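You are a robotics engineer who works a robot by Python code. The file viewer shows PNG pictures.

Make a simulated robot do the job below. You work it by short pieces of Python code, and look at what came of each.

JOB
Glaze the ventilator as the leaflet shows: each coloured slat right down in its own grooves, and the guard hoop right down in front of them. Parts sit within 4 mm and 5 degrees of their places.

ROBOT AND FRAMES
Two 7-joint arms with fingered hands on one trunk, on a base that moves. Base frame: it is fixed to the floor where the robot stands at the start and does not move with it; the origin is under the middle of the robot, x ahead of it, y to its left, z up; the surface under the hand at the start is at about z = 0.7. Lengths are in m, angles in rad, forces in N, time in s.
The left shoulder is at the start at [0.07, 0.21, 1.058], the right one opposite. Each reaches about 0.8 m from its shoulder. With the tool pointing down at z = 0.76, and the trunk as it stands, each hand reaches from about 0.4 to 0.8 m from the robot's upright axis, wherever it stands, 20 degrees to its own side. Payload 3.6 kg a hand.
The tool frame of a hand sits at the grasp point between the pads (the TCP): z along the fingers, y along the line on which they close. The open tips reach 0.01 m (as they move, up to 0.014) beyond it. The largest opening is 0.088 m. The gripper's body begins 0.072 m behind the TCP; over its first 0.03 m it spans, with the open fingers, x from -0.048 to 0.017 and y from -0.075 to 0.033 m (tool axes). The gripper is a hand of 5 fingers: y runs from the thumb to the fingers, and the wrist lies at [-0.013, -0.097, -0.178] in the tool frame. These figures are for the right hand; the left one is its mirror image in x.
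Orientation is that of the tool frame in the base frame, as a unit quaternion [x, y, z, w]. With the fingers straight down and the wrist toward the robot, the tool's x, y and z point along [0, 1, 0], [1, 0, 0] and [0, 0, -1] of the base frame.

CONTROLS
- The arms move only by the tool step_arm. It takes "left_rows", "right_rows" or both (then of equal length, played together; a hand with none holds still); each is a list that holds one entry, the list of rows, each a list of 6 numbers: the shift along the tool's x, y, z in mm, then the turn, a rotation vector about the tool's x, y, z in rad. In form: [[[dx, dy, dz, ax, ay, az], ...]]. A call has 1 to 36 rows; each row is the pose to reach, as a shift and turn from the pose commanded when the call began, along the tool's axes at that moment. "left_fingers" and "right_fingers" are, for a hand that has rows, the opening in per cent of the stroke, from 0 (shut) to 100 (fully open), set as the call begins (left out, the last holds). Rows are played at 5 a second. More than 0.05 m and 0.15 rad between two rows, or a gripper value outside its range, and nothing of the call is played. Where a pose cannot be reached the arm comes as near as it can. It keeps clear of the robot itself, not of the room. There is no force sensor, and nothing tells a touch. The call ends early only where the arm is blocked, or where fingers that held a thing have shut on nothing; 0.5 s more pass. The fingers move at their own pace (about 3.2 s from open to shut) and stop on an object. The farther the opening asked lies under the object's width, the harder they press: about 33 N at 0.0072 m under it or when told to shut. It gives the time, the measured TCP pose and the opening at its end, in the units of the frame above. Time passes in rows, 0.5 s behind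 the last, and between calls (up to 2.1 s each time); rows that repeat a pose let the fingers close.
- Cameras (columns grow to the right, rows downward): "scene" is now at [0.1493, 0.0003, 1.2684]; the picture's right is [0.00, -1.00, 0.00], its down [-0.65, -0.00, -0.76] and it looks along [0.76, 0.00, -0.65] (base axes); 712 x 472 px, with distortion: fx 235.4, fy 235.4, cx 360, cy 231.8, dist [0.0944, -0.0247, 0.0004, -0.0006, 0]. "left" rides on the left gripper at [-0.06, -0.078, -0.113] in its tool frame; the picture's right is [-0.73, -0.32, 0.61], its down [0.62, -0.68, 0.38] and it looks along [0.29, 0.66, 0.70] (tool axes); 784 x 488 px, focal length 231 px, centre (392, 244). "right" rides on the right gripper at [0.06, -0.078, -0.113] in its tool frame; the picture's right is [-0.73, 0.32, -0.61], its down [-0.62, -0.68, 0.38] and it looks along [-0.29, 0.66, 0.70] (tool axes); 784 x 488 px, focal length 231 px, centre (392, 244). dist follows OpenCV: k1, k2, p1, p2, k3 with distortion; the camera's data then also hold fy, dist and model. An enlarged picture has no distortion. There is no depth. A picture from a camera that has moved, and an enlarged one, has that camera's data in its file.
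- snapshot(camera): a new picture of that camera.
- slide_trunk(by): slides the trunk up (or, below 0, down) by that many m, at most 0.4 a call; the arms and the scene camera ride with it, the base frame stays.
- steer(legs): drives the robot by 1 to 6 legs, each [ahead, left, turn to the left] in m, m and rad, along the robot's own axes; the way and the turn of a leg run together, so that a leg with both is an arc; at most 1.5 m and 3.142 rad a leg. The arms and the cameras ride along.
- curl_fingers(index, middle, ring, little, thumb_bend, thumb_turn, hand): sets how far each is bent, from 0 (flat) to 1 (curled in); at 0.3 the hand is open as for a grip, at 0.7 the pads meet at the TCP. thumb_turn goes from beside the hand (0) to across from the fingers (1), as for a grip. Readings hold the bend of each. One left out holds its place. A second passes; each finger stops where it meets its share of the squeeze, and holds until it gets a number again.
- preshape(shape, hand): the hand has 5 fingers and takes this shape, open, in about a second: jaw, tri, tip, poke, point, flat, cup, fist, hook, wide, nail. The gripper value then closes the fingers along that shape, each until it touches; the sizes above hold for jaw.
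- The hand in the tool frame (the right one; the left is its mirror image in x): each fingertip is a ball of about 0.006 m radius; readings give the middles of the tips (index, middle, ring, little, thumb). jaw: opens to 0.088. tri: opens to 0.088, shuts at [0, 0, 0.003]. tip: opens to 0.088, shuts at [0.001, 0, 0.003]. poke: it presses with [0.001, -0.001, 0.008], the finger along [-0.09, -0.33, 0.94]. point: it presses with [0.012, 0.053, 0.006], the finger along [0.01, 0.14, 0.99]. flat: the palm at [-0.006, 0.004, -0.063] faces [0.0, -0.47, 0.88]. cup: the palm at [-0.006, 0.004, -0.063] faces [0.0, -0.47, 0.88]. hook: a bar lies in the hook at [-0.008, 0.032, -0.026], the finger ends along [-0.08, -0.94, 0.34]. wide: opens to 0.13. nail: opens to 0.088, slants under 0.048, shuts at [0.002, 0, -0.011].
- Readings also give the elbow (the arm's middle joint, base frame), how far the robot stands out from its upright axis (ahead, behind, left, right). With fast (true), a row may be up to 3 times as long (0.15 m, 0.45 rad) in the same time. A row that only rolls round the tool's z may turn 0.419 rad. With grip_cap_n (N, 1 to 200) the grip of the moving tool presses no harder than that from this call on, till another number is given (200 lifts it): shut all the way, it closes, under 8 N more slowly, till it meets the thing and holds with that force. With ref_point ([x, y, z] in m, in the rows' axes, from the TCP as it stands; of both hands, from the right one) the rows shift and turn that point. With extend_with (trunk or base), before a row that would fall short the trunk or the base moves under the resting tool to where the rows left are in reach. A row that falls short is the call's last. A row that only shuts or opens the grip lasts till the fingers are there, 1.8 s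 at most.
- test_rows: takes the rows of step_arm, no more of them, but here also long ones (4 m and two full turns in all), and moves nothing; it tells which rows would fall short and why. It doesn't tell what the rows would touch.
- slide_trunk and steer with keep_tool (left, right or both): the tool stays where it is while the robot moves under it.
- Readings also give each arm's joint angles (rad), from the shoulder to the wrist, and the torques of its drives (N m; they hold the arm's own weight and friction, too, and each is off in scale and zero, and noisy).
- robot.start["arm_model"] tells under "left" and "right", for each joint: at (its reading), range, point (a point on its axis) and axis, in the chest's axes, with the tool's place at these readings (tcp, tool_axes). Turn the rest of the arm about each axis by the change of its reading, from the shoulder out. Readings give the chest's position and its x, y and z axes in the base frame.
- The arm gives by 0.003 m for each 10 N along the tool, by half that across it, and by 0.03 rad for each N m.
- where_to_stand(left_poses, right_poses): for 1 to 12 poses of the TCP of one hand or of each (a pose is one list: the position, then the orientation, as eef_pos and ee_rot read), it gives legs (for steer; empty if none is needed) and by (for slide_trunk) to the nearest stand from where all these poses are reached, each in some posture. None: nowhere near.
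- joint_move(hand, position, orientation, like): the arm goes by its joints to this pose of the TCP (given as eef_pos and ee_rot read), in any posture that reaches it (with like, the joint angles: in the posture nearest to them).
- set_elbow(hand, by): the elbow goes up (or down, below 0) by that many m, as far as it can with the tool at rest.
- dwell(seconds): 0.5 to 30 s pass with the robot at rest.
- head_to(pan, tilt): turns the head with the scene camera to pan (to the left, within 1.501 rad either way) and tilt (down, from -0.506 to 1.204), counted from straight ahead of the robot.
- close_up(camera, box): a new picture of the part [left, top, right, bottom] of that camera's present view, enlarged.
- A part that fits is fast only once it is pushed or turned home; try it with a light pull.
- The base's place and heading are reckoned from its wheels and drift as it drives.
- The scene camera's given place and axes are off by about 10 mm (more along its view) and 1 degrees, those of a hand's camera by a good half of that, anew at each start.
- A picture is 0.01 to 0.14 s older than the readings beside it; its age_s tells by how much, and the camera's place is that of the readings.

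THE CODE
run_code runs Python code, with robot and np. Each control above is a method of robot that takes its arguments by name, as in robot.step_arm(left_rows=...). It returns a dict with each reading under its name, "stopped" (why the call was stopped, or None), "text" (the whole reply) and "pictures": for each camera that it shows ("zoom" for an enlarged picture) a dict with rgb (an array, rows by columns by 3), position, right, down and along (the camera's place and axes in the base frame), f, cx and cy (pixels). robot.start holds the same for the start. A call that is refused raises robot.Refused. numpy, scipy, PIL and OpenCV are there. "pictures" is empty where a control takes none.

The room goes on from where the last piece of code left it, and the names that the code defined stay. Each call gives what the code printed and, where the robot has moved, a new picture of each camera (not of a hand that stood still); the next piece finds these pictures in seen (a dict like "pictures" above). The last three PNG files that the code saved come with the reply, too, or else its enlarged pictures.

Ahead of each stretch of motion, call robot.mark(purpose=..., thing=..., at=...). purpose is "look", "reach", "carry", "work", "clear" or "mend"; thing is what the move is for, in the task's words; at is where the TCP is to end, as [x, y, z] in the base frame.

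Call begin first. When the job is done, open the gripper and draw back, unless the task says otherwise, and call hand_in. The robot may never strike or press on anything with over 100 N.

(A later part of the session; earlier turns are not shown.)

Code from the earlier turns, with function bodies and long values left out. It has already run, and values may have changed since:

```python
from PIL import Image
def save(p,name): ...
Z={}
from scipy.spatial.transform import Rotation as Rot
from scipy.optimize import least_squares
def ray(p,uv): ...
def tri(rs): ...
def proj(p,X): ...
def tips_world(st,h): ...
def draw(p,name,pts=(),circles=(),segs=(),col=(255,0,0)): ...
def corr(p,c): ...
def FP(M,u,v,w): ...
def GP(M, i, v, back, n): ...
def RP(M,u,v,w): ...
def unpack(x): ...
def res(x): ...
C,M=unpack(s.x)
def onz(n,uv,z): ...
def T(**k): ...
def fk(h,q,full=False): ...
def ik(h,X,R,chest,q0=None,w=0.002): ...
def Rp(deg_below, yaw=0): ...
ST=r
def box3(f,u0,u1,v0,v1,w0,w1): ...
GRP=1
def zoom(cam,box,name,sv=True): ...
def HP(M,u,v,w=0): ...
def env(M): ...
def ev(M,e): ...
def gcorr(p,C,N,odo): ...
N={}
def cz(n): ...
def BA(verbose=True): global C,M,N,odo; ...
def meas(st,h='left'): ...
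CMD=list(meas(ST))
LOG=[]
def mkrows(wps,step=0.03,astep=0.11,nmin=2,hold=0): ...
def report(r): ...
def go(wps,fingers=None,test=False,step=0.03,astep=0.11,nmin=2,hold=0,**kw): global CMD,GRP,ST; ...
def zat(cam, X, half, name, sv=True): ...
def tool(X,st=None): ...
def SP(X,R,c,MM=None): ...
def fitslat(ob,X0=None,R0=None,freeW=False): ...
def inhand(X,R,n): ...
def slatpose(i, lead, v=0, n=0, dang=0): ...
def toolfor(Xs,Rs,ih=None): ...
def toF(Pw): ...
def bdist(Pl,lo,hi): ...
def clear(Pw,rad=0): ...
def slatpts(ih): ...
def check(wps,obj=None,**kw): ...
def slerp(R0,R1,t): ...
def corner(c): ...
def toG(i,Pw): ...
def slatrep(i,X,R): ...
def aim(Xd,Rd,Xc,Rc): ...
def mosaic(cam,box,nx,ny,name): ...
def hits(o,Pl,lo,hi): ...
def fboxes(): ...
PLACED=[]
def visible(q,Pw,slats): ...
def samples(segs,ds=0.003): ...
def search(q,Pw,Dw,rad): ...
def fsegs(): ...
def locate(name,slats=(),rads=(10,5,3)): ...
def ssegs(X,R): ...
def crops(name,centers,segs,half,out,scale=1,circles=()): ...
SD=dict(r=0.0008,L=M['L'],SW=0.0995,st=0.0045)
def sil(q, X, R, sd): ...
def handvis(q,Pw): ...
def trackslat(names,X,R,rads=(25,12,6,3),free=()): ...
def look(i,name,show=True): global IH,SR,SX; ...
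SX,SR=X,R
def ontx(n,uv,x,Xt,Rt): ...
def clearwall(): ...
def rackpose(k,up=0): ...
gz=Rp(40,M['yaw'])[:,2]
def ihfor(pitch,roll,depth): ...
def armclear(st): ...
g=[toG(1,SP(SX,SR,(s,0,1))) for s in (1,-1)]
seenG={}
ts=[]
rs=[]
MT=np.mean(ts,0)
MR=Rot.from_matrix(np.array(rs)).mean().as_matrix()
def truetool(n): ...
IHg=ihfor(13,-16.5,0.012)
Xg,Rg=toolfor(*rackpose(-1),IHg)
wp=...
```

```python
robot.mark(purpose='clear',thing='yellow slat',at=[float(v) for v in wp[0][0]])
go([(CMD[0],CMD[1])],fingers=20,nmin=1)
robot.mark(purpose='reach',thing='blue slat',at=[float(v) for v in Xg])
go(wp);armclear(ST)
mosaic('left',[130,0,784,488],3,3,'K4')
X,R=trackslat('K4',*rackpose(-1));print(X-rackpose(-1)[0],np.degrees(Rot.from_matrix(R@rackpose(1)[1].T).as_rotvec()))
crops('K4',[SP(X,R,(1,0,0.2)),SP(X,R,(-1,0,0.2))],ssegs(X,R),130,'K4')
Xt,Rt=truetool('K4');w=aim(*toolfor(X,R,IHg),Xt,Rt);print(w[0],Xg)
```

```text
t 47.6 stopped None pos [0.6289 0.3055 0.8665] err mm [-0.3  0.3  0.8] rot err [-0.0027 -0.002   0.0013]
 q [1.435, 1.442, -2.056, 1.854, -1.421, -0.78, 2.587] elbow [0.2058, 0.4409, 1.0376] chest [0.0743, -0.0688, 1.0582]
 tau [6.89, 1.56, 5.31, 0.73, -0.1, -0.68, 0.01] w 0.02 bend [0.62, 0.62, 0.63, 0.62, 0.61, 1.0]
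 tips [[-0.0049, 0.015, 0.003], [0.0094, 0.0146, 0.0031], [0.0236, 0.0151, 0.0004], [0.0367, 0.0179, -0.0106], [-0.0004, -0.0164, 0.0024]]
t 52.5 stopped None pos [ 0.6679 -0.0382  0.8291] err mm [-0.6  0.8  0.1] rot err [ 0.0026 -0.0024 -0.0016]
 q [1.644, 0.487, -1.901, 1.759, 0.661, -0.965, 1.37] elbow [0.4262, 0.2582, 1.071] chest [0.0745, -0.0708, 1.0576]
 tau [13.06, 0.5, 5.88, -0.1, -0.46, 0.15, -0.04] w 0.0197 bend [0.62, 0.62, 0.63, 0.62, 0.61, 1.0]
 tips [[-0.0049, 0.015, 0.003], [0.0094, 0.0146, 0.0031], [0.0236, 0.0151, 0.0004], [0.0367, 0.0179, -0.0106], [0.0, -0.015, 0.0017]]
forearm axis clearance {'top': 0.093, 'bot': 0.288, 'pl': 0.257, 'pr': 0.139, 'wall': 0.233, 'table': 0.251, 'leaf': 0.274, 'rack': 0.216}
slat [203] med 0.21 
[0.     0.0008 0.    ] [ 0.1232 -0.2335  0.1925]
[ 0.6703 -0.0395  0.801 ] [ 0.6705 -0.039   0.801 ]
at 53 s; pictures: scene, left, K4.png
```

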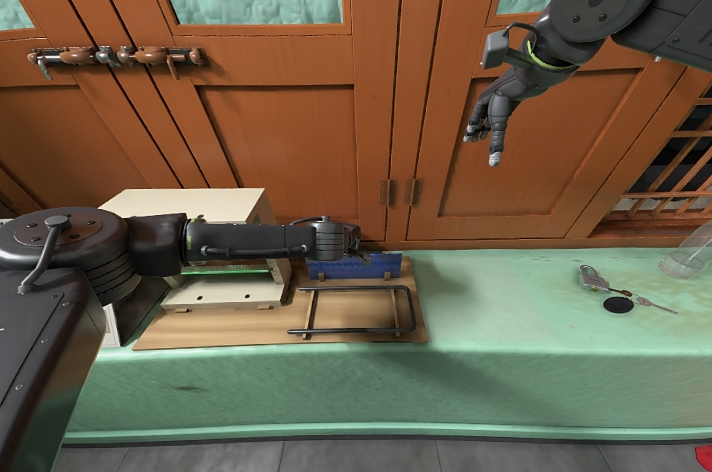

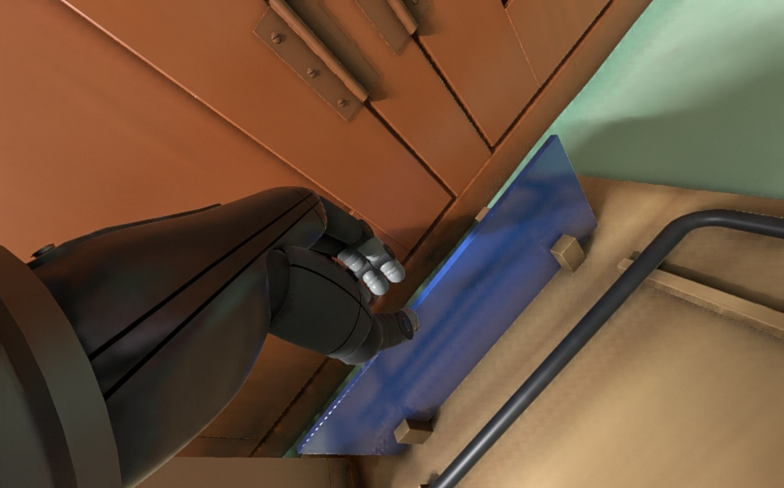

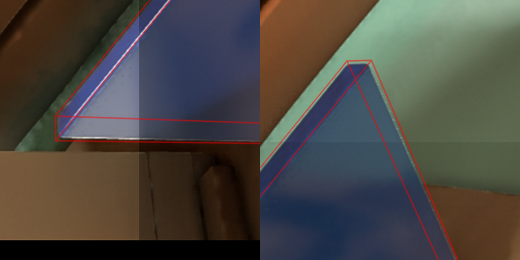

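```python
robot.mark(purpose='reach',thing='blue slat',at=[float(v) for v in w[0]])
go([(w[0]+[0,0,0.018],w[1]),w],step=0.012)
go([w],fingers=0,nmin=1)
mosaic('left',[130,0,784,488],3,3,'K5');X,R=trackslat('K5',*rackpose(-1));IH=inhand(X,R,'K5')
IHe=(IH[0],Rot.from_rotvec(np.radians([14,0,-17])).as_matrix())
Xp,Rq=toolfor(*slatpose(2,0.098,dang=10,n=-0.002),IHe);print(Xp)
X0,R0=CMD;RACK=False
wp=[(X0+[0,0,0.045],R0),([0.61,-0.03,0.865],slerp(R0,Rq,.12)),([0.552,0.06,0.855],slerp(R0,Rq,.35)),([0.532,0.19,0.875],slerp(R0,Rq,.68)),([0.528,0.28,0.94],slerp(R0,Rq,.93)),(Xp,Rq)]
check(wp,slatpts(IHe),step=0.026,astep=0.09);go(wp,test=True,step=0.026,astep=0.09);
Image.new('RGB',(8,8)).save('z.png')
```

```text
t 54.0 stopped None pos [ 0.6707 -0.039   0.801 ] err mm [0.4 0.5 0. ] rot err [-0.0015  0.0054  0.0038]
 q [1.576, 0.473, -1.902, 1.723, 0.592, -0.948, 1.401] elbow [0.4275, 0.2557, 1.0511] chest [0.0745, -0.0708, 1.0576]
 tau [13.27, -0.47, 5.95, -0.05, -0.49, 0.04, 0.04] w 0.0197 bend [0.62, 0.62, 0.63, 0.62, 0.61, 1.0]
 tips [[-0.0049, 0.015, 0.003], [0.0094, 0.0146, 0.0031], [0.0236, 0.0151, 0.0004], [0.0367, 0.0179, -0.0106], [0.0, -0.015, 0.0017]]
t 56.2 stopped None pos [ 0.6704 -0.0391  0.7997] err mm [ 0.1  0.4 -1.3] rot err [-0.0016  0.0027  0.001 ]
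 q [1.576, 0.473, -1.902, 1.723, 0.59, -0.944, 1.403] elbow [0.4275, 0.2557, 1.0511] chest [0.0747, -0.0709, 1.0576]
 tau [15.21, -0.28, 7.09, -0.02, -0.62, -0.06, -0.01] w 0.0 bend [0.68, 0.71, 0.72, 0.71, 0.68, 1.0]
 tips [[-0.0042, 0.0074, 0.0045], [0.0109, 0.0044, 0.0017], [0.0241, 0.001, -0.0015], [0.0354, 0.0025, -0.0094], [-0.0013, -0.0043, 0.0016]]
slat [197] med 0.23 
in hand [-0.0013  0.0029 -0.0086] [ 13.1281  -1.5418 -16.4743]
[0.5376 0.3025 0.978 ]
[ 0.673 -0.04   0.812] hand wall 0.063  obj table -0.016
[ 0.673 -0.04   0.834] hand wall 0.063  obj table 0.005
[ 0.667 -0.039  0.852] hand wall 0.069  obj table 0.023
[ 0.642 -0.036  0.862] hand wall 0.095  obj table 0.034
[ 0.614 -0.031  0.865] hand table 0.121  obj table 0.038
[ 0.595 -0.021  0.863] hand table 0.118  obj table 0.036
[ 0.579 -0.002  0.86 ] hand table 0.115  obj table 0.035
[0.566 0.023 0.857] hand top 0.102  obj table 0.033
[0.556 0.049 0.855] hand top 0.087  obj table 0.034
[0.549 0.071 0.855] hand top 0.079  obj bot 0.035
[0.543 0.095 0.856] hand top 0.075  obj bot 0.039
[0.538 0.121 0.859] hand top 0.077  obj bot 0.044
[0.535 0.146 0.864] hand top 0.079  obj pr 0.050
[0.533 0.171 0.869] hand top 0.076  obj pr 0.047
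[0.532 0.194 0.876] hand top 0.074  obj pr 0.043
[0.531 0.216 0.887] hand top 0.070  obj pr 0.040
[0.529 0.237 0.901] hand top 0.066  obj pr 0.038
[0.528 0.257 0.917] hand top 0.063  obj pr 0.036
[0.528 0.275 0.935] hand top 0.058  obj pr 0.034
[0.53  0.29  0.954] hand top 0.050  obj pr 0.029
[0.535 0.299 0.971] hand top 0.041  obj pr 0.023
[0.538 0.302 0.978] hand top 0.038  obj pl 0.020
22 every row is in reach
left fingertips at the last pose, as now bent (base frame): [[0.541, 0.296, 0.983], [0.541, 0.312, 0.985], [0.539, 0.325, 0.986], [0.532, 0.337, 0.993], [0.536, 0.303, 0.974]]
at 56 s; pictures: scene, left, z.png
```

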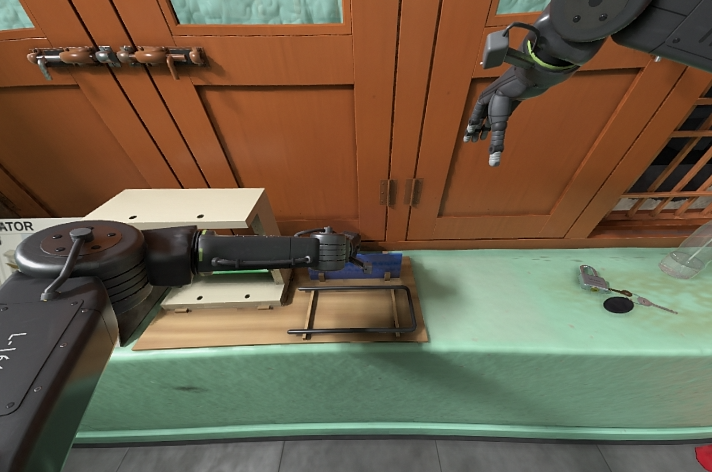

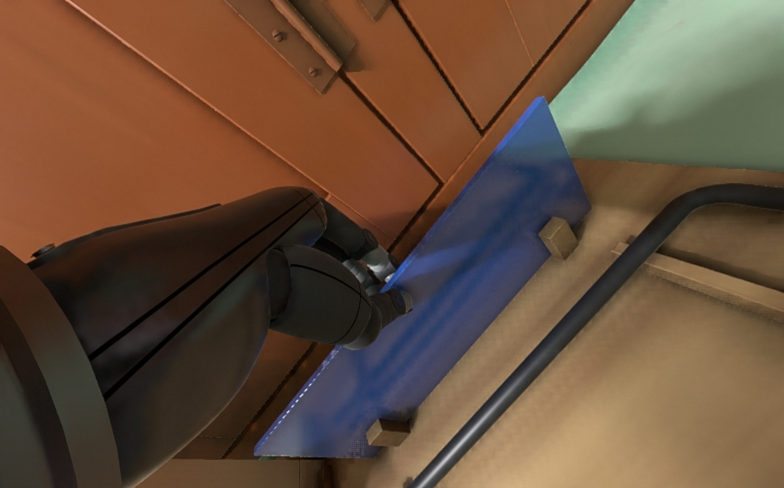

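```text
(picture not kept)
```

```python
robot.mark(purpose='carry',thing='blue slat',at=[float(v) for v in toolfor(*slatpose(2,0),IHe)[0]])
wp[0]=(X0+[0,0,0.05],R0)
go(wp,step=0.024,astep=0.085);IH=IHe
look(2,'M1')
zat('scene',CMD[0]+[0.02,0,0],50,'M2');
```

```text
t 62.3 stopped None pos [0.5361 0.3019 0.9774] err mm [-1.5 -0.6 -0.6] rot err [ 0.0006 -0.      0.0002]
 q [1.515, 1.843, -1.962, 2.248, -1.529, -0.726, 2.531] elbow [0.0836, 0.4401, 1.0496] chest [0.074, -0.0691, 1.0596]
 tau [3.53, 0.18, 6.42, 1.97, -0.17, -1.4, -0.05] w 0.0 bend [0.69, 0.71, 0.72, 0.71, 0.68, 1.0]
 tips [[-0.0042, 0.0074, 0.0045], [0.0111, 0.0031, 0.002], [0.0216, 0.0009, 0.0003], [0.0354, 0.0025, -0.0094], [-0.0004, -0.0055, 0.001]]
slat [117] med 0.1 
in hand [ 0.0103 -0.0025 -0.0114] [ 16.2748  -4.1239 -12.8464]
frame M1 109 med 0.31569541558163716 N [ 0.5 -0.5  0.2 -1.8 -1.   0.9]
frame M1s 759 med 0.24582891629113557 N [ 0.1 -1.   0.3 -1.1 -0.4 -0.3]
slat [114, 50] med 0.15 
in hand [ 0.0098 -0.0021 -0.011 ] [ 16.4399  -4.0132 -12.9824]
(1, 0, 1) dv, back, n (mm) [ 5.6 95.2  0.9]
(-1, 0, 1) dv, back, n (mm) [  6.7 105.3 -20.9]
(1, 0, 0) dv, back, n (mm) [ 10.5 194.6 -11.1]
(-1, 0, 0) dv, back, n (mm) [ 11.6 204.7 -32.9]
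at 62 s; pictures: scene, left, M1.png, M2.png
```

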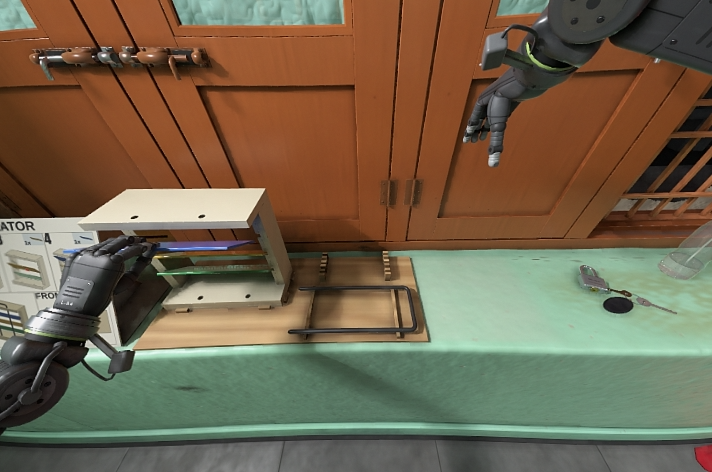

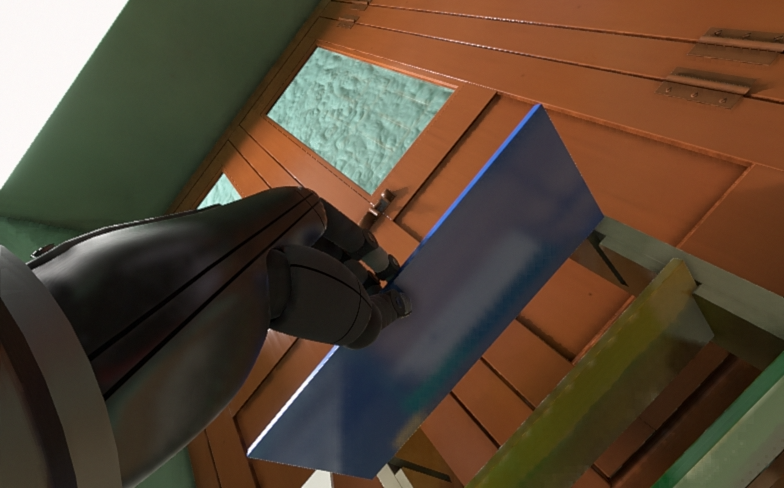

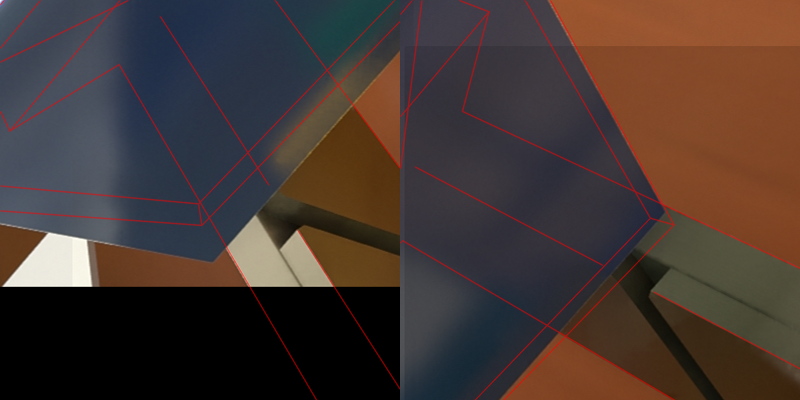

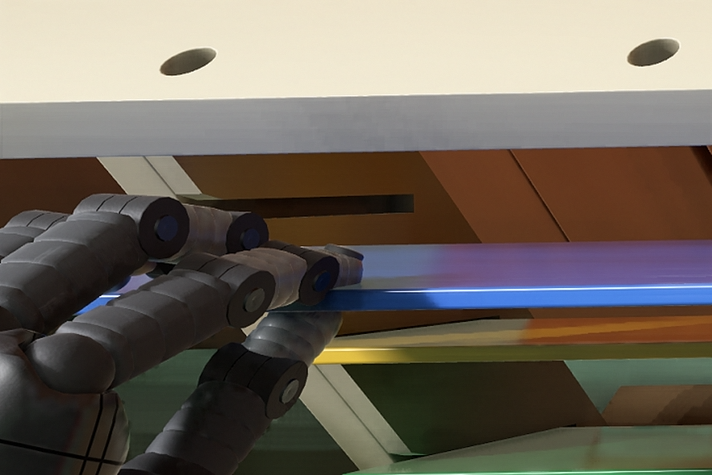

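```python
def initIH(rr,lr,rl,ll):
    global IH
    p=dict(robot.snapshot(camera='left')['pictures']['left']);p.update(cam='left',grp=GRP,st=ST);Z['_l']=p
    X,R=fitslat([('_l',c,uv) for c,uv in (((-1,-1,0),rr),((-1,-1,1),lr),((1,-1,0),rl),((1,-1,1),ll)) if uv is not None]);IH=inhand(X,R,'_l')
initIH((541,103),(604,215),(247,457),(375,479))
look(2,'M1')
```

```text
res [-0.  -0.9 -0.4  0.8  0.9  0.  -0.8  0.4  0. ] SW 0.10030000016723851
in hand [-0.0014  0.0044 -0.0073] [ 20.0629  -0.9537 -17.4041]
slat [209] med 0.23 
in hand [-0.0006  0.0035 -0.0081] [ 20.042   -0.9581 -17.0065]
frame M1 107 med 0.2720930125417917 N [ 0.5 -0.4  0.1 -1.6 -1.1  0.7]
frame M1s 770 med 0.24767013643845848 N [ 0.1 -1.   0.3 -1.1 -0.4 -0.3]
slat [209, 116] med 0.25 
in hand [-0.0007  0.0036 -0.008 ] [ 20.1467  -0.9542 -17.0348]
(1, 0, 1) dv, back, n (mm) [ -0.5  98.5 -12.4]
(-1, 0, 1) dv, back, n (mm) [ -0.5  97.9 -12.1]
(1, 0, 0) dv, back, n (mm) [ -0.7 198.5 -19. ]
(-1, 0, 0) dv, back, n (mm) [ -0.7 198.  -18.8]
at 62 s; pictures: M1.png
```

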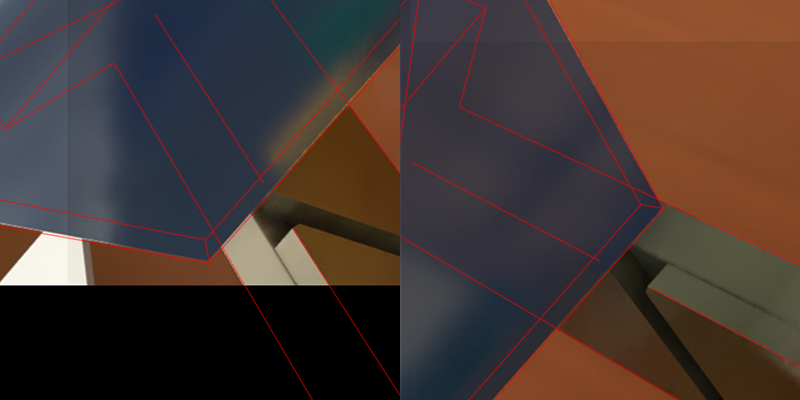

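```python
Xt,Rt=truetool('M1')
J={}
for nm,uv,x in [('mDIP',(251,236),0.0045),('mPIP',(167,228),0.0022),('iDIP',(324,281),-0.014),('iPIP',(255,300),-0.0156),('mDIPtop',(246,211),0.0055),('mPIPtop',(160,197),0.003),('mPIPtop2',(95,195),0.016),('rPIPtop',(25,211),0.028),('tIP',(291,391),-0.0155)]:
    p=ontx('M2',uv,x,Xt,Rt);J[nm]=p;print(nm,p,'slat frame',IH[1].T@(p-IH[0]))
def headroom(X,R):
    out=[]
    for c,r,w in ((J['mDIP'],0.0058,0.012),(J['mPIP'],0.007,0.014),(J['iDIP'],0.0062,0.013),(np.array([0.0165,0.0245,-0.031]),0.007,0.014)):
        P_=np.array([c+[x,r*np.cos(t),r*np.sin(t)] for x in (0,w) for t in np.linspace(0,6.28,40)])
        out.append(clear(X+P_@R.T)['top']*1000)
    return np.round(out,1)
for lead,dang in [(.083,6),(.072,6),(.062,6),(.058,6),(.055,5),(.052,4),(.048,3),(.044,2.5)]:
    print(lead,dang,'jam',round(np.degrees(0.0012/max(1e-4,0.065-lead)),1),headroom(*toolfor(*slatpose(2,lead,dang=dang,n=0.0005))))
```

```text
mDIP [ 0.0045  0.0181 -0.0045] slat frame [ 0.0006  0.0157 -0.002 ]
mPIP [ 0.0022  0.0327 -0.0274] slat frame [-0.005   0.0203 -0.0282]
iDIP [-0.014   0.0135 -0.008 ] slat frame [-0.0156  0.0052 -0.0024]
iPIP [-0.0156  0.0204 -0.0282] slat frame [-0.0184  0.0039 -0.0236]
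mDIPtop [ 0.0055  0.0241 -0.004 ] slat frame [-0.0002  0.0215 -0.0036]
mPIPtop [ 0.003   0.04   -0.0272] slat frame [-0.0063  0.0271 -0.0305]
mPIPtop2 [ 0.016   0.037  -0.0279] slat frame [ 0.007   0.0279 -0.0311]
rPIPtop [ 0.028   0.0311 -0.0312] slat frame [ 0.0203  0.0249 -0.033 ]
tIP [-0.0155 -0.0079 -0.0212] slat frame [-0.0103 -0.019  -0.0075]
0.083 6 jam 687.5 [26.  47.1 31.8 49.9]
0.072 6 jam 687.5 [17.6 36.9 23.3 40. ]
0.062 6 jam 22.9 [ 9.9 28.1 16.1 31.6]
0.058 6 jam 9.8 [ 6.9 24.7 13.9 28.5]
0.055 5 jam 6.9 [ 3.3 20.8 11.  24.6]
0.052 4 jam 5.3 [-0.3 16.8  8.3 20.7]
0.048 3 jam 4.0 [-2.6 12.   6.  16. ]
0.044 2.5 jam 3.3 [-2.3  8.1  5.8 12.1]
at 62 s; pictures: none, as the robot has not moved
```

```python
go([aim(*slatpose(2,0.082,dang=5,n=0.0007),SX,SR)],step=0.007,astep=0.03)
look(2,'M3')
```

```text
t 63.7 stopped None pos [0.5559 0.3035 0.9766] err mm [-1.3  0.6  0.6] rot err [0.0003 0.0028 0.0001]
 q [1.517, 1.768, -1.965, 2.183, -1.513, -0.763, 2.531] elbow [0.1086, 0.4469, 1.0488] chest [0.0741, -0.069, 1.0596]
 tau [4.35, 0.28, 6.75, 1.34, -0.32, -1.4, 0.01] w 0.0 bend [0.69, 0.71, 0.72, 0.71, 0.68, 1.0]
 tips [[-0.0042, 0.0074, 0.0045], [0.0111, 0.0031, 0.002], [0.0218, 0.0009, -0.001], [0.0354, 0.0025, -0.0094], [-0.0004, -0.0055, 0.001]]
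slat [209] med 0.23 
in hand [-0.0009  0.0035 -0.0081] [ 20.1591  -0.0556 -17.0285]
frame M3 91 med 0.29555743335939055 N [ 0.3 -0.3 -0.  -0.  -1.5  0.2]
frame M3s 759 med 0.2478203499742378 N [ 0.2 -0.9  0.3 -1.  -0.5 -0.4]
slat [209, 108] med 0.33 
in hand [-0.0007  0.0035 -0.0081] [ 20.2397  -0.1124 -16.9894]
(1, 0, 1) dv, back, n (mm) [ 2.3 84.1  0.3]
(-1, 0, 1) dv, back, n (mm) [ 2.4 80.3  1.5]
(1, 0, 0) dv, back, n (mm) [  0.8 184.1  -8.3]
(-1, 0, 0) dv, back, n (mm) [  0.8 180.2  -7.1]
at 64 s; pictures: scene, left, M3.png
```

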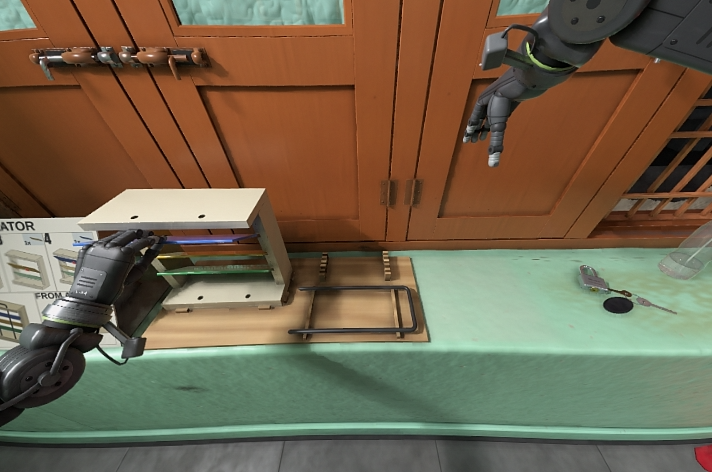

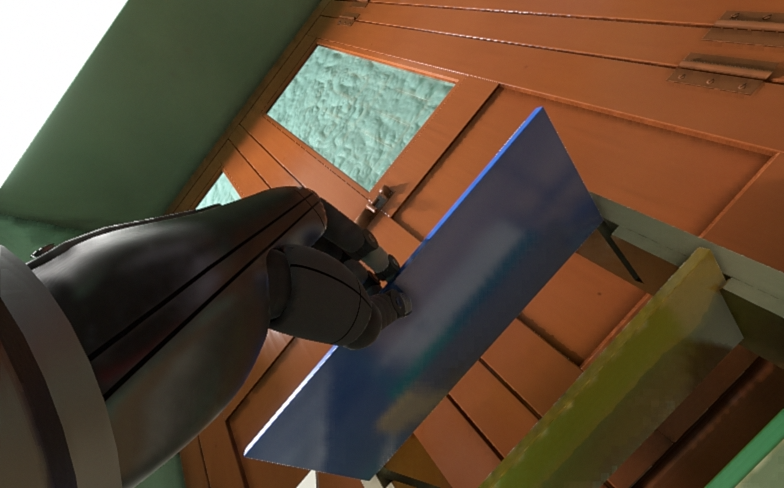

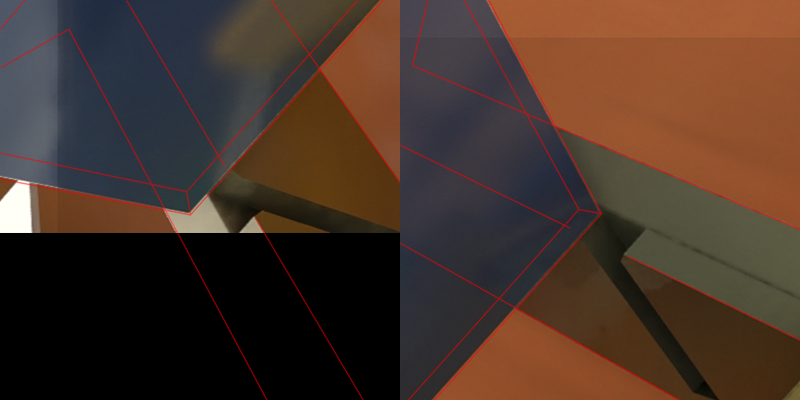

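```python
go([aim(*slatpose(2,l,v=-0.0005,dang=5,n=0.0007),SX,SR) for l in (0.079,0.072)],step=0.005,astep=0.02)
look(2,'M4')
```

```text
t 65.0 stopped None pos [0.562  0.3016 0.9713] err mm [-2.9  0.3  2. ] rot err [ 0.0042  0.0019 -0.0018]
 q [1.506, 1.733, -1.974, 2.15, -1.534, -0.784, 2.559] elbow [0.1154, 0.4492, 1.0477] chest [0.0724, -0.0692, 1.0603]
 tau [4.48, -0.36, 6.74, 1.07, -0.16, -0.88, 0.02] w 0.0 bend [0.69, 0.71, 0.72, 0.71, 0.68, 1.0]
 tips [[-0.0048, 0.0062, 0.0027], [0.0107, 0.0044, 0.0031], [0.0237, 0.0008, -0.0013], [0.0354, 0.0025, -0.0094], [0.001, -0.006, 0.0006]]
slat [186] med 0.37 
in hand [ 0.0015  0.0018 -0.0082] [ 20.1046   0.1052 -14.7007]
frame M4 157 med 0.22431222770918352 N [ 0.5 -0.8 -1.2 -0.8 -2.2  3.5]
frame M4s 764 med 0.24717289914389778 N [ 0.2 -0.7  0.2 -0.8 -0.6 -0.4]
slat [180, 100] med 0.36 
in hand [ 0.0005  0.0025 -0.0079] [ 20.4437   0.4735 -14.9601]
(1, 0, 1) dv, back, n (mm) [ 2.5 75.8  4.1]
(-1, 0, 1) dv, back, n (mm) [ 2.7 69.9 -4.9]
(1, 0, 0) dv, back, n (mm) [  0.5 175.8  -4.5]
(-1, 0, 0) dv, back, n (mm) [  0.8 169.8 -13.6]
at 65 s; pictures: scene, left, M4.png
```

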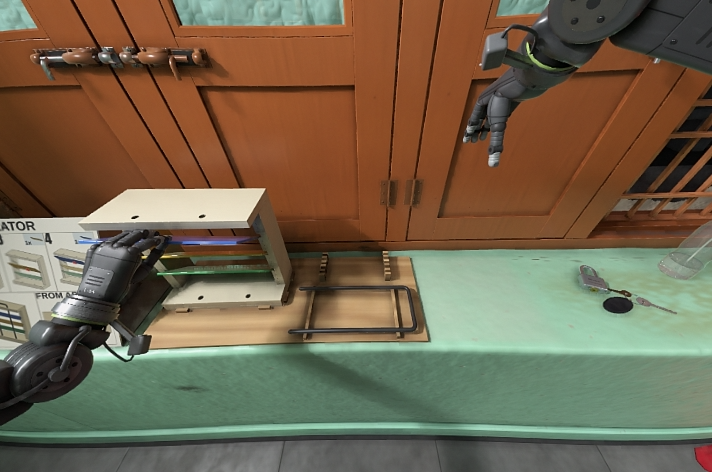

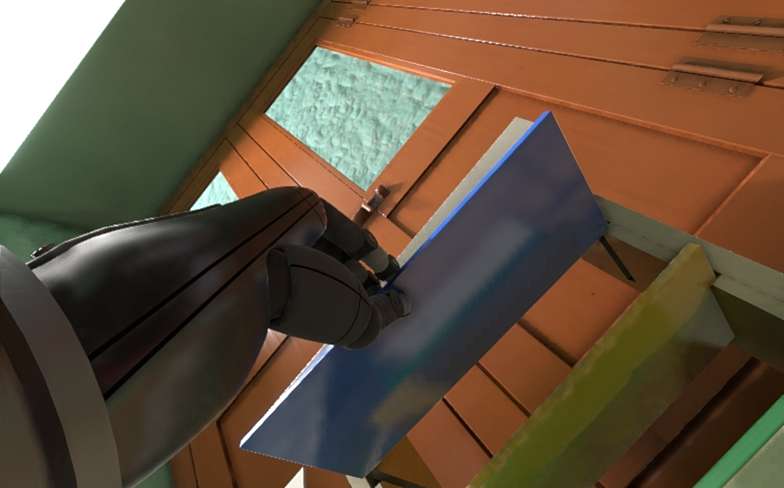

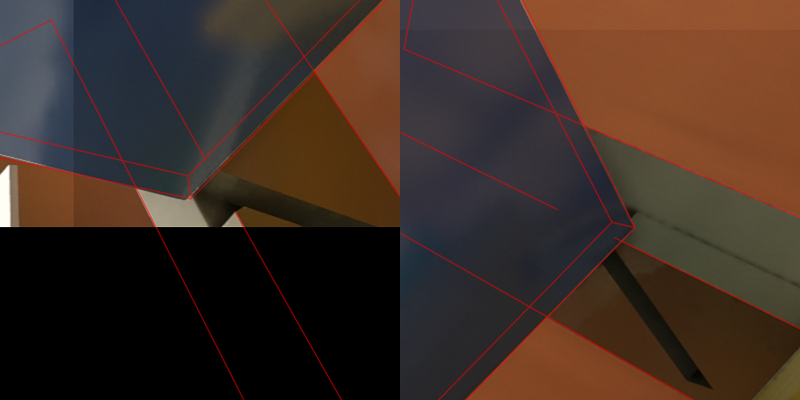

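```python
X,R=trackslat(['M4','M4s'],SX,SR,rads=(6,4,3,2));slatrep(2,X,R)
zat('left',SP(SX,SR,(1,0,1)),45,'N1');zat('left',SP(SX,SR,(-1,0,1)),55,'N2');
crops('M4s',[SP(SX,SR,(0.6,0,0)),SP(SX,SR,(1,0,1)),SP(SX,SR,(-1,0,0.6))],ssegs(X,R)+fsegs(),170,'N3',scale=2.3)
```

```text
slat [206, 105] med 0.3 
(1, 0, 1) dv, back, n (mm) [ 2.3 77.8  2.9]
(-1, 0, 1) dv, back, n (mm) [ 2.6 69.  -4.6]
(1, 0, 0) dv, back, n (mm) [ -0.8 177.7  -4.7]
(-1, 0, 0) dv, back, n (mm) [ -0.5 169.  -12.3]
at 65 s; pictures: N1.png, N2.png, N3.png
```

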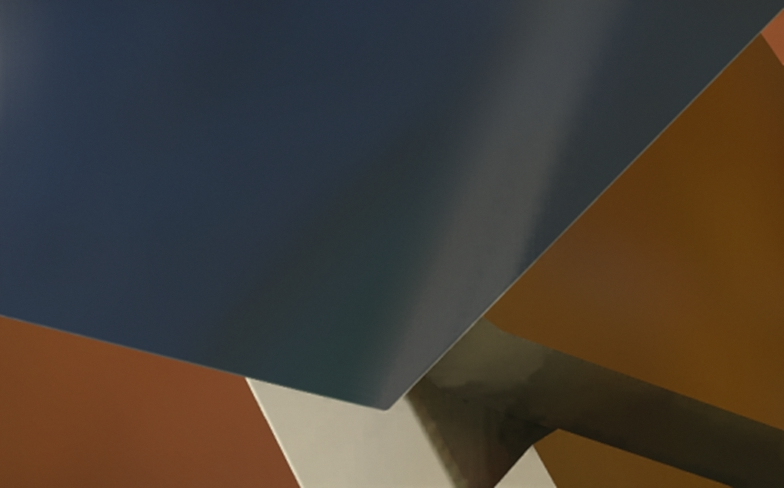

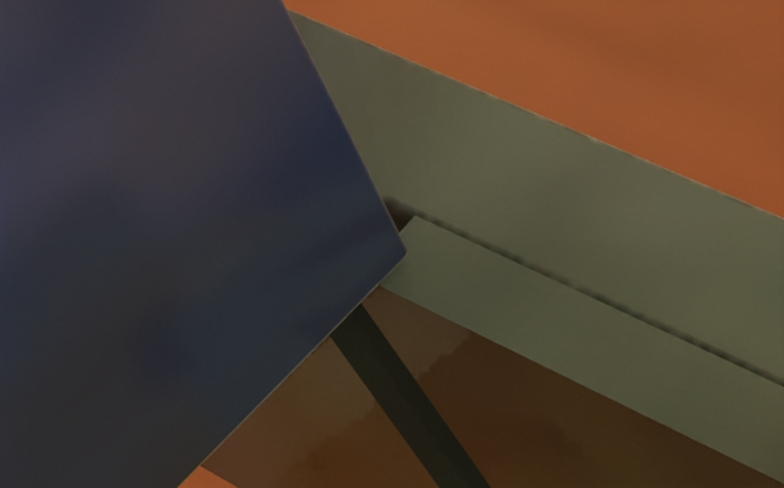

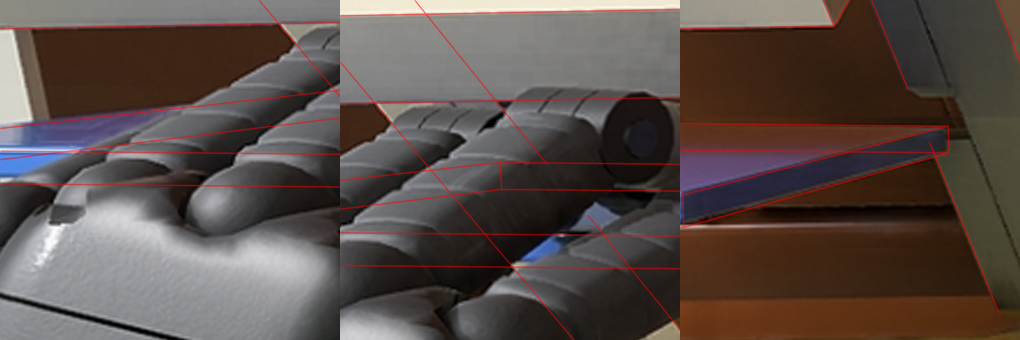

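```python
SX,SR=X,R;IH=inhand(X,R,'M4')
IHa=(np.array([-0.0005,0.0033,-0.008]),Rot.from_rotvec(np.radians([20.3,0.7,-16.6])).as_matrix())
Xt,Rt=truetool('M4');print('true-cmd',Xt-CMD[0],Rot.from_matrix(Rt@CMD[1].T).as_rotvec())
Xt3,Rt3=truetool('M3');c3=LOG[-2][1];print('true-cmd before',Xt3-c3[0],Rot.from_matrix(Rt3@c3[1].T).as_rotvec())
Xd,Rd=toolfor(*slatpose(2,0.083,v=-0.001,dang=5,n=0.0007),IHa)
w=(Xd-(Xt3-c3[0]),Rd)
robot.mark(purpose='mend',thing='blue slat',at=[float(v) for v in w[0]])
go([w],step=0.005,astep=0.02);IH=IHa
look(2,'M5')
```

```text
in hand [-0.0005  0.0036 -0.0081] [ 21.1016   1.0749 -15.1328]
true-cmd [-0.0029 -0.0005  0.0015] [0.0047 0.0009 0.0045]
true-cmd before [-0.0015 -0.0002  0.0011] [0.0001 0.0013 0.0041]
t 66.2 stopped None pos [0.5564 0.3008 0.977 ] err mm [0.  0.2 0.5] rot err [ 0.0004  0.0039 -0.0006]
 q [1.506, 1.763, -1.958, 2.175, -1.541, -0.764, 2.581] elbow [0.1077, 0.4462, 1.0501] chest [0.0743, -0.0695, 1.059]
 tau [4.5, 1.08, 7.16, 1.78, -0.29, -1.28, 0.01] w 0.0 bend [0.69, 0.71, 0.71, 0.71, 0.68, 1.0]
 tips [[-0.0048, 0.0062, 0.0027], [0.0107, 0.0044, 0.0031], [0.0239, 0.0024, -0.0007], [0.0354, 0.0025, -0.0094], [0.001, -0.006, 0.0006]]
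slat [207] med 0.26 
in hand [-0.0001  0.0035 -0.0082] [ 20.8425  -0.5274 -14.4323]
frame M5 87 med 0.44503786613995494 N [  0.1  -2.2  -1.6   0.8 -10.8   0.2]
frame M5s 762 med 0.2479660914613216 N [ 0.4 -1.   0.4 -1.  -1.1 -0.8]
slat [207, 67] med 0.27 
in hand [ 0.0002  0.0034 -0.0084] [ 20.7881  -0.6427 -14.3245]
(1, 0, 1) dv, back, n (mm) [-1.5 81.2  5.6]
(-1, 0, 1) dv, back, n (mm) [-1.3 83.8 -4.5]
(1, 0, 0) dv, back, n (mm) [ -0.2 181.2  -2.6]
(-1, 0, 0) dv, back, n (mm) [  0.  183.8 -12.7]
at 66 s; pictures: scene, left, M5.png
```

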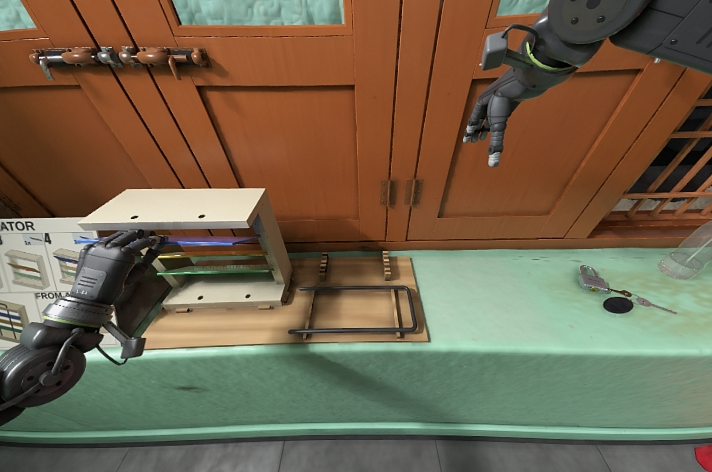

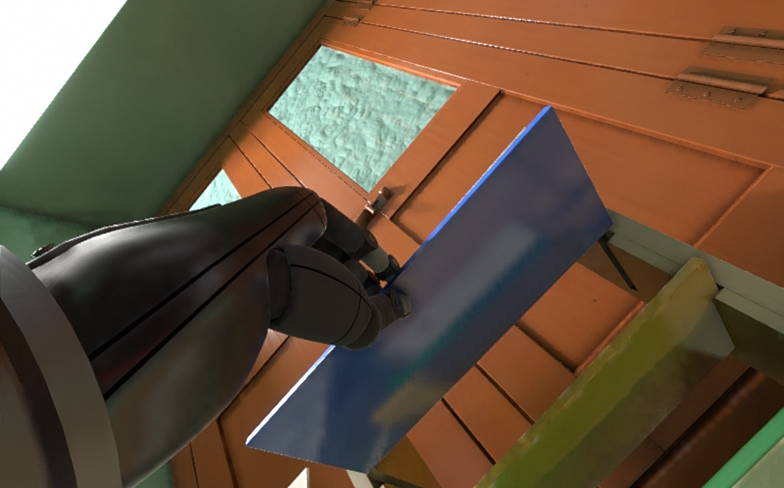

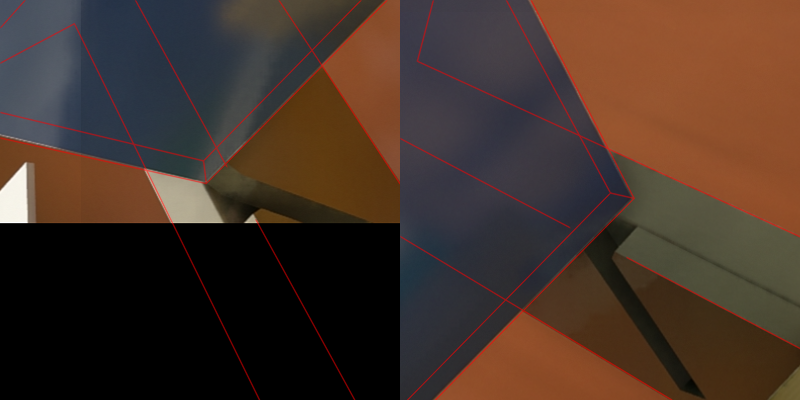

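```python
def gsegs():
    S=[]
    for i in range(len(PLACED),3):
        for s in (1,-1):
            for n in (1,-1): S.append((GP(M,i,s*M['Wi'],0,n*M['gw']/2),GP(M,i,s*M['Wi'],0.064,n*M['gw']/2)))
    return S
def locate(name,slats=(),rads=(8,5,3)):
    p=Z[name];key=(p['grp'],p['cam']);P0,D0=samples(fsegs()+gsegs(),0.002 if p['cam']=='left' else 0.003);sl=[(X,R,0.002) for X,R in list(slats)+PLACED]
    N.pop(key,None)
    for rad in rads:
        q=cz(name);v=visible(q,P0,sl)&handvis(q,P0);Pw=[P0[v]];Dw=[D0[v]]
        if p['cam']=='left':
            for k in range(len(PLACED)):
                X,R=slatpose(k,-0.0003,n=-0.0005);a,d,v=sil(q,X,R,SD);v&=(np.abs(d@R[:,0])>0.9)&visible(q,a,[s for j,s in enumerate(sl) if j!=len(slats)+k]);Pw.append(a[v]);Dw.append(d[v])
        Pw=np.vstack(Pw);Dw=np.vstack(Dw)
        e,nn,ok=search(q,Pw,Dw,rad);Pv=Pw[ok];e=e[ok];nn=nn[ok]
        f=lambda x:np.concatenate([((proj(corr(p,C[p['cam']]+x),Pv)-e)*nn).sum(1)/0.7,np.tile(x/0.006,16)])
        s=least_squares(f,N.get(key,np.zeros(6)),loss='cauchy',x_scale=0.001);N[key]=s.x
    print('frame',name,len(Pv),'med',round(np.median(np.abs(s.fun[:len(Pv)]))*0.7,2),'N',np.round(s.x*1000,1))
def look(i,name,show=True):
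    global IH,SX,SR
    mosaic('left',[130,0,784,488],3,3,name);mosaic('scene',[60,150,310,325],2,2,name+'s')
    def cur():
        Xt,Rt=truetool(name);return Xt+Rt@IH[0],Rt@IH[1]
    X,R=trackslat(name,*cur(),rads=(30,20,12,8,5,3));IH=inhand(X,R,name)
    locate(name,[cur()]);locate(name+'s',[cur()]);SX,SR=trackslat([name,name+'s'],*cur(),rads=(6,4,3,2));IH=inhand(SX,SR,name);slatrep(i,SX,SR)
    b=min(0.1,max(0.075,toG(i,SP(SX,SR,(0,0,1)))[1]))
    if show: crops(name,[GP(M,i,M['L'],b,0),GP(M,i,-M['L'],b,0)],ssegs(SX,SR)+fsegs()+gsegs(),160,name)
look(2,'M5')
Xt,Rt=truetool('M5');print('true-cmd',Xt-CMD[0],Rot.from_matrix(Rt@CMD[1].T).as_rotvec())
```

```text
slat [207] med 0.26 
in hand [-0.0002  0.0036 -0.0082] [ 20.8481  -0.513  -14.4397]
frame M5 308 med 0.21 N [ 0.8 -1.8 -1.2 -1.4 -2.2  4.3]
frame M5s 637 med 0.25 N [ 0.4 -1.   0.5 -1.  -1.1 -0.9]
slat [207, 113] med 0.26 
in hand [ 0.      0.0035 -0.0083] [ 20.8895  -0.5966 -14.3916]
(1, 0, 1) dv, back, n (mm) [-2.1 79.6  5.1]
(-1, 0, 1) dv, back, n (mm) [-1.8 81.6 -6. ]
(1, 0, 0) dv, back, n (mm) [ -1.  179.7  -2.1]
(-1, 0, 0) dv, back, n (mm) [ -0.8 181.6 -13.1]
true-cmd [ 0.0006 -0.0006 -0.0005] [0.0016 0.0028 0.0027]
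at 66 s; pictures: M5.png
```

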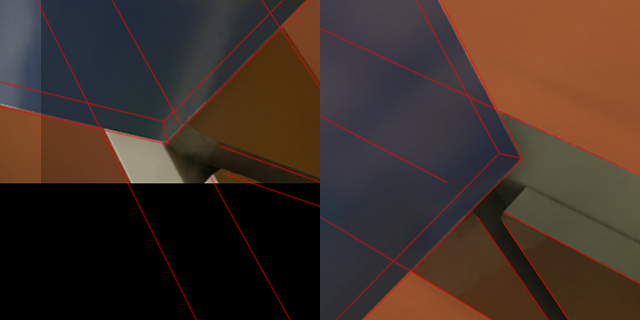

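```python
w=aim(*slatpose(2,0.0805,v=-0.0004,dang=5,n=0.0005),SX,SR)
robot.mark(purpose='mend',thing='blue slat',at=[float(v) for v in w[0]])
go([w],step=0.005,astep=0.018)
look(2,'M6')
Xt,Rt=truetool('M6');print('true-cmd',Xt-CMD[0],Rot.from_matrix(Rt@CMD[1].T).as_rotvec())
```

```text
t 67.5 stopped None pos [0.5545 0.3008 0.9767] err mm [-1.7 -0.4  0.8] rot err [0.0015 0.0011 0.0046]
 q [1.503, 1.752, -1.976, 2.197, -1.473, -0.822, 2.512] elbow [0.1149, 0.4475, 1.0515] chest [0.0743, -0.0695, 1.059]
 tau [4.69, 0.22, 6.68, 1.9, -0.31, -1.31, -0.01] w 0.0 bend [0.69, 0.71, 0.71, 0.71, 0.68, 1.0]
 tips [[-0.0048, 0.0062, 0.0027], [0.0107, 0.0044, 0.0031], [0.0239, 0.0024, -0.0007], [0.0354, 0.0025, -0.0094], [0.001, -0.006, 0.0006]]
slat [208] med 0.23 
in hand [-0.0004  0.0036 -0.0081] [ 20.8494  -0.3067 -14.3975]
frame M6 322 med 0.37 N [-0.2 -0.8 -0.9 -0.1 -2.3  1.9]
frame M6s 652 med 0.24 N [ 0.3 -1.   0.6 -1.  -1.1 -0.9]
slat [208, 110] med 0.25 
in hand [-0.0005  0.0036 -0.008 ] [ 20.9233  -0.2883 -14.4354]
(1, 0, 1) dv, back, n (mm) [-0.3 84.2  0.2]
(-1, 0, 1) dv, back, n (mm) [-0.3 81.7  0.9]
(1, 0, 0) dv, back, n (mm) [ -1.3 184.1  -8.9]
(-1, 0, 0) dv, back, n (mm) [ -1.3 181.6  -8.2]
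true-cmd [-0.0016 -0.0009  0.0009] [ 0.0038 -0.0008  0.0063]
at 67 s; pictures: scene, M6.png
```

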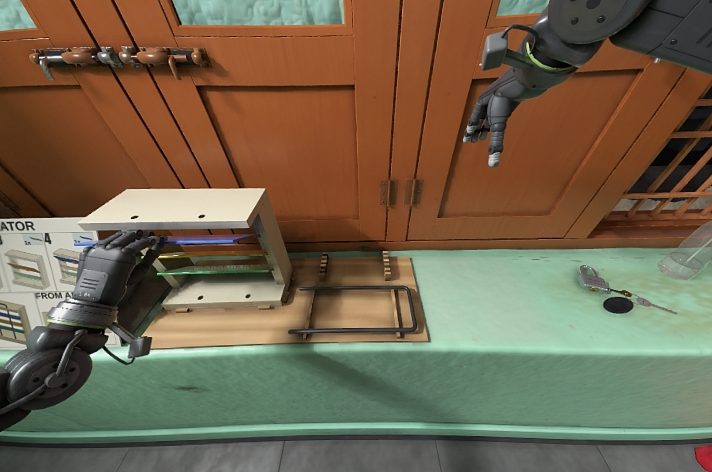

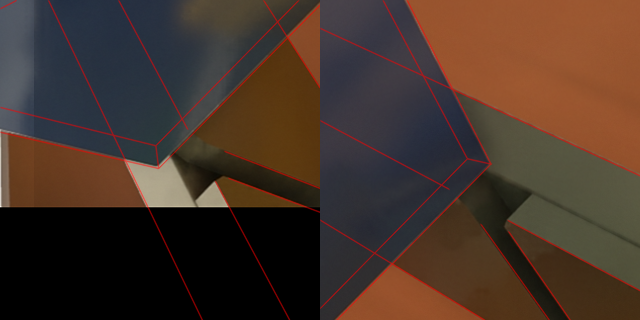

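```python
w=aim(*slatpose(2,0.069,v=-0.0006,dang=5,n=0.0006),SX,SR)
robot.mark(purpose='carry',thing='blue slat',at=[float(v) for v in toolfor(*slatpose(2,0))[0]])
go([w],step=0.005,astep=0.018)
look(2,'M7')
```

```text
t 68.9 stopped None pos [0.5665 0.3013 0.968 ] err mm [-0.6 -0.3  0.7] rot err [0.0025 0.0003 0.006 ]
 q [1.494, 1.707, -1.984, 2.147, -1.482, -0.841, 2.534] elbow [0.127, 0.4478, 1.0464] chest [0.0743, -0.0695, 1.059]
 tau [4.97, 0.33, 6.65, 1.29, -0.38, -1.38, 0.02] w 0.0 bend [0.69, 0.71, 0.71, 0.71, 0.68, 1.0]
 tips [[-0.0055, 0.0054, 0.0035], [0.0107, 0.0044, 0.0031], [0.0239, 0.0024, -0.0007], [0.0354, 0.0025, -0.0094], [0.001, -0.006, 0.0006]]
slat [187] med 0.3 
in hand [ 0.0016  0.0016 -0.008 ] [ 19.8517  -1.2817 -13.8387]
frame M7 445 med 0.48 N [ 1.4 -1.2 -0.6 -3.  -3.8  4.3]
frame M7s 630 med 0.25 N [ 0.4 -1.   0.5 -1.1 -1.1 -0.9]
slat [175, 84] med 0.29 
in hand [ 0.0012  0.002  -0.0079] [ 20.0155  -1.1199 -13.9735]
(1, 0, 1) dv, back, n (mm) [ 0.4 66.6  2.4]
(-1, 0, 1) dv, back, n (mm) [ 0.4 69.3 -0.1]
(1, 0, 0) dv, back, n (mm) [  1.5 166.4  -7.6]
(-1, 0, 0) dv, back, n (mm) [  1.5 169.  -10.1]
at 69 s; pictures: scene, left, M7.png
```

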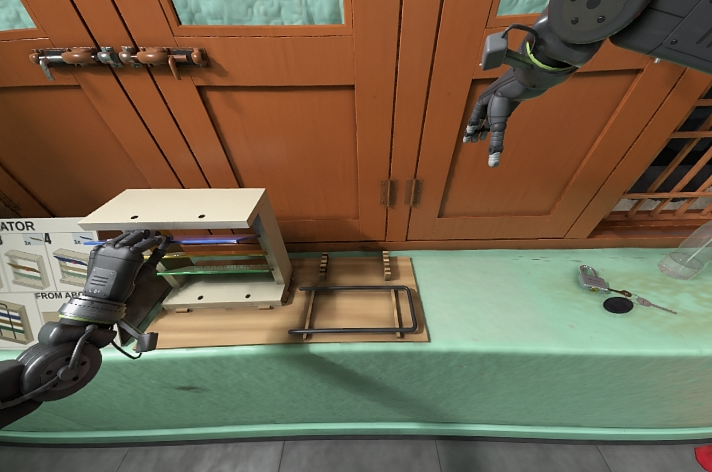

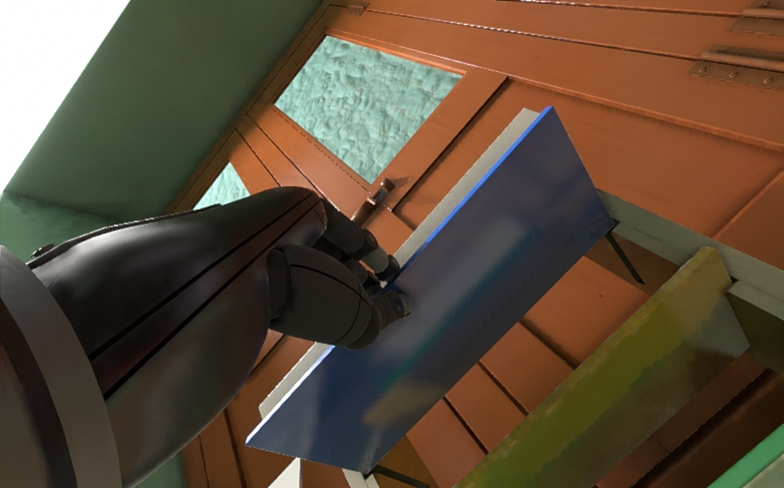

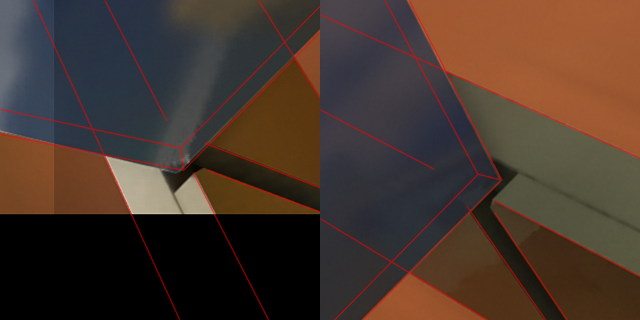

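```python
def look(i,name,show=True,rads=(8,5,3),new=True):
    global IH,SX,SR
    if new: mosaic('left',[130,0,784,488],3,3,name);mosaic('scene',[60,150,310,325],2,2,name+'s')
    def cur():
        Xt,Rt=truetool(name);return Xt+Rt@IH[0],Rt@IH[1]
    locate(name,[cur()]);locate(name+'s',[cur()])
    X,R=trackslat(name,*cur(),rads=rads)
    SX,SR=trackslat([name,name+'s'],X,R,rads=(4,3,2));IH=inhand(SX,SR,name);slatrep(i,SX,SR)
    Xt,Rt=truetool(name);print('true-cmd',Xt-CMD[0],Rot.from_matrix(Rt@CMD[1].T).as_rotvec(),'headroom',headroom(Xt,Rt))
    if show: crops(name,[SP(SX,SR,(1,0,0)),SP(SX,SR,(1,0,1)),SP(SX,SR,(-1,0,0)),SP(SX,SR,(-1,0,1))],ssegs(SX,SR)+fsegs()+gsegs(),120,name)
IH=(np.array([-0.0005,0.0036,-0.008]),Rot.from_rotvec(np.radians([20.9,-0.3,-14.4])).as_matrix())
look(2,'M7',new=False)
```

```text
frame M7 441 med 0.48 N [ 1.4 -1.2 -0.6 -3.  -3.9  4.2]
frame M7s 631 med 0.25 N [ 0.4 -1.   0.5 -1.  -1.1 -0.9]
slat [202] med 0.24 
slat [201, 98] med 0.28 
in hand [-0.0004  0.0035 -0.008 ] [ 20.9113  -0.2956 -14.2668]
(1, 0, 1) dv, back, n (mm) [ 0.  69.   0.8]
(-1, 0, 1) dv, back, n (mm) [ 0.  67.9  0.6]
(1, 0, 0) dv, back, n (mm) [ -0.4 168.9  -7.9]
(-1, 0, 0) dv, back, n (mm) [ -0.4 167.8  -8. ]
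true-cmd [-0.0011 -0.0007  0.0009] [0.0043 0.0005 0.0103] headroom [13.7 32.7 19.4 35.9]
at 69 s; pictures: M7.png
```

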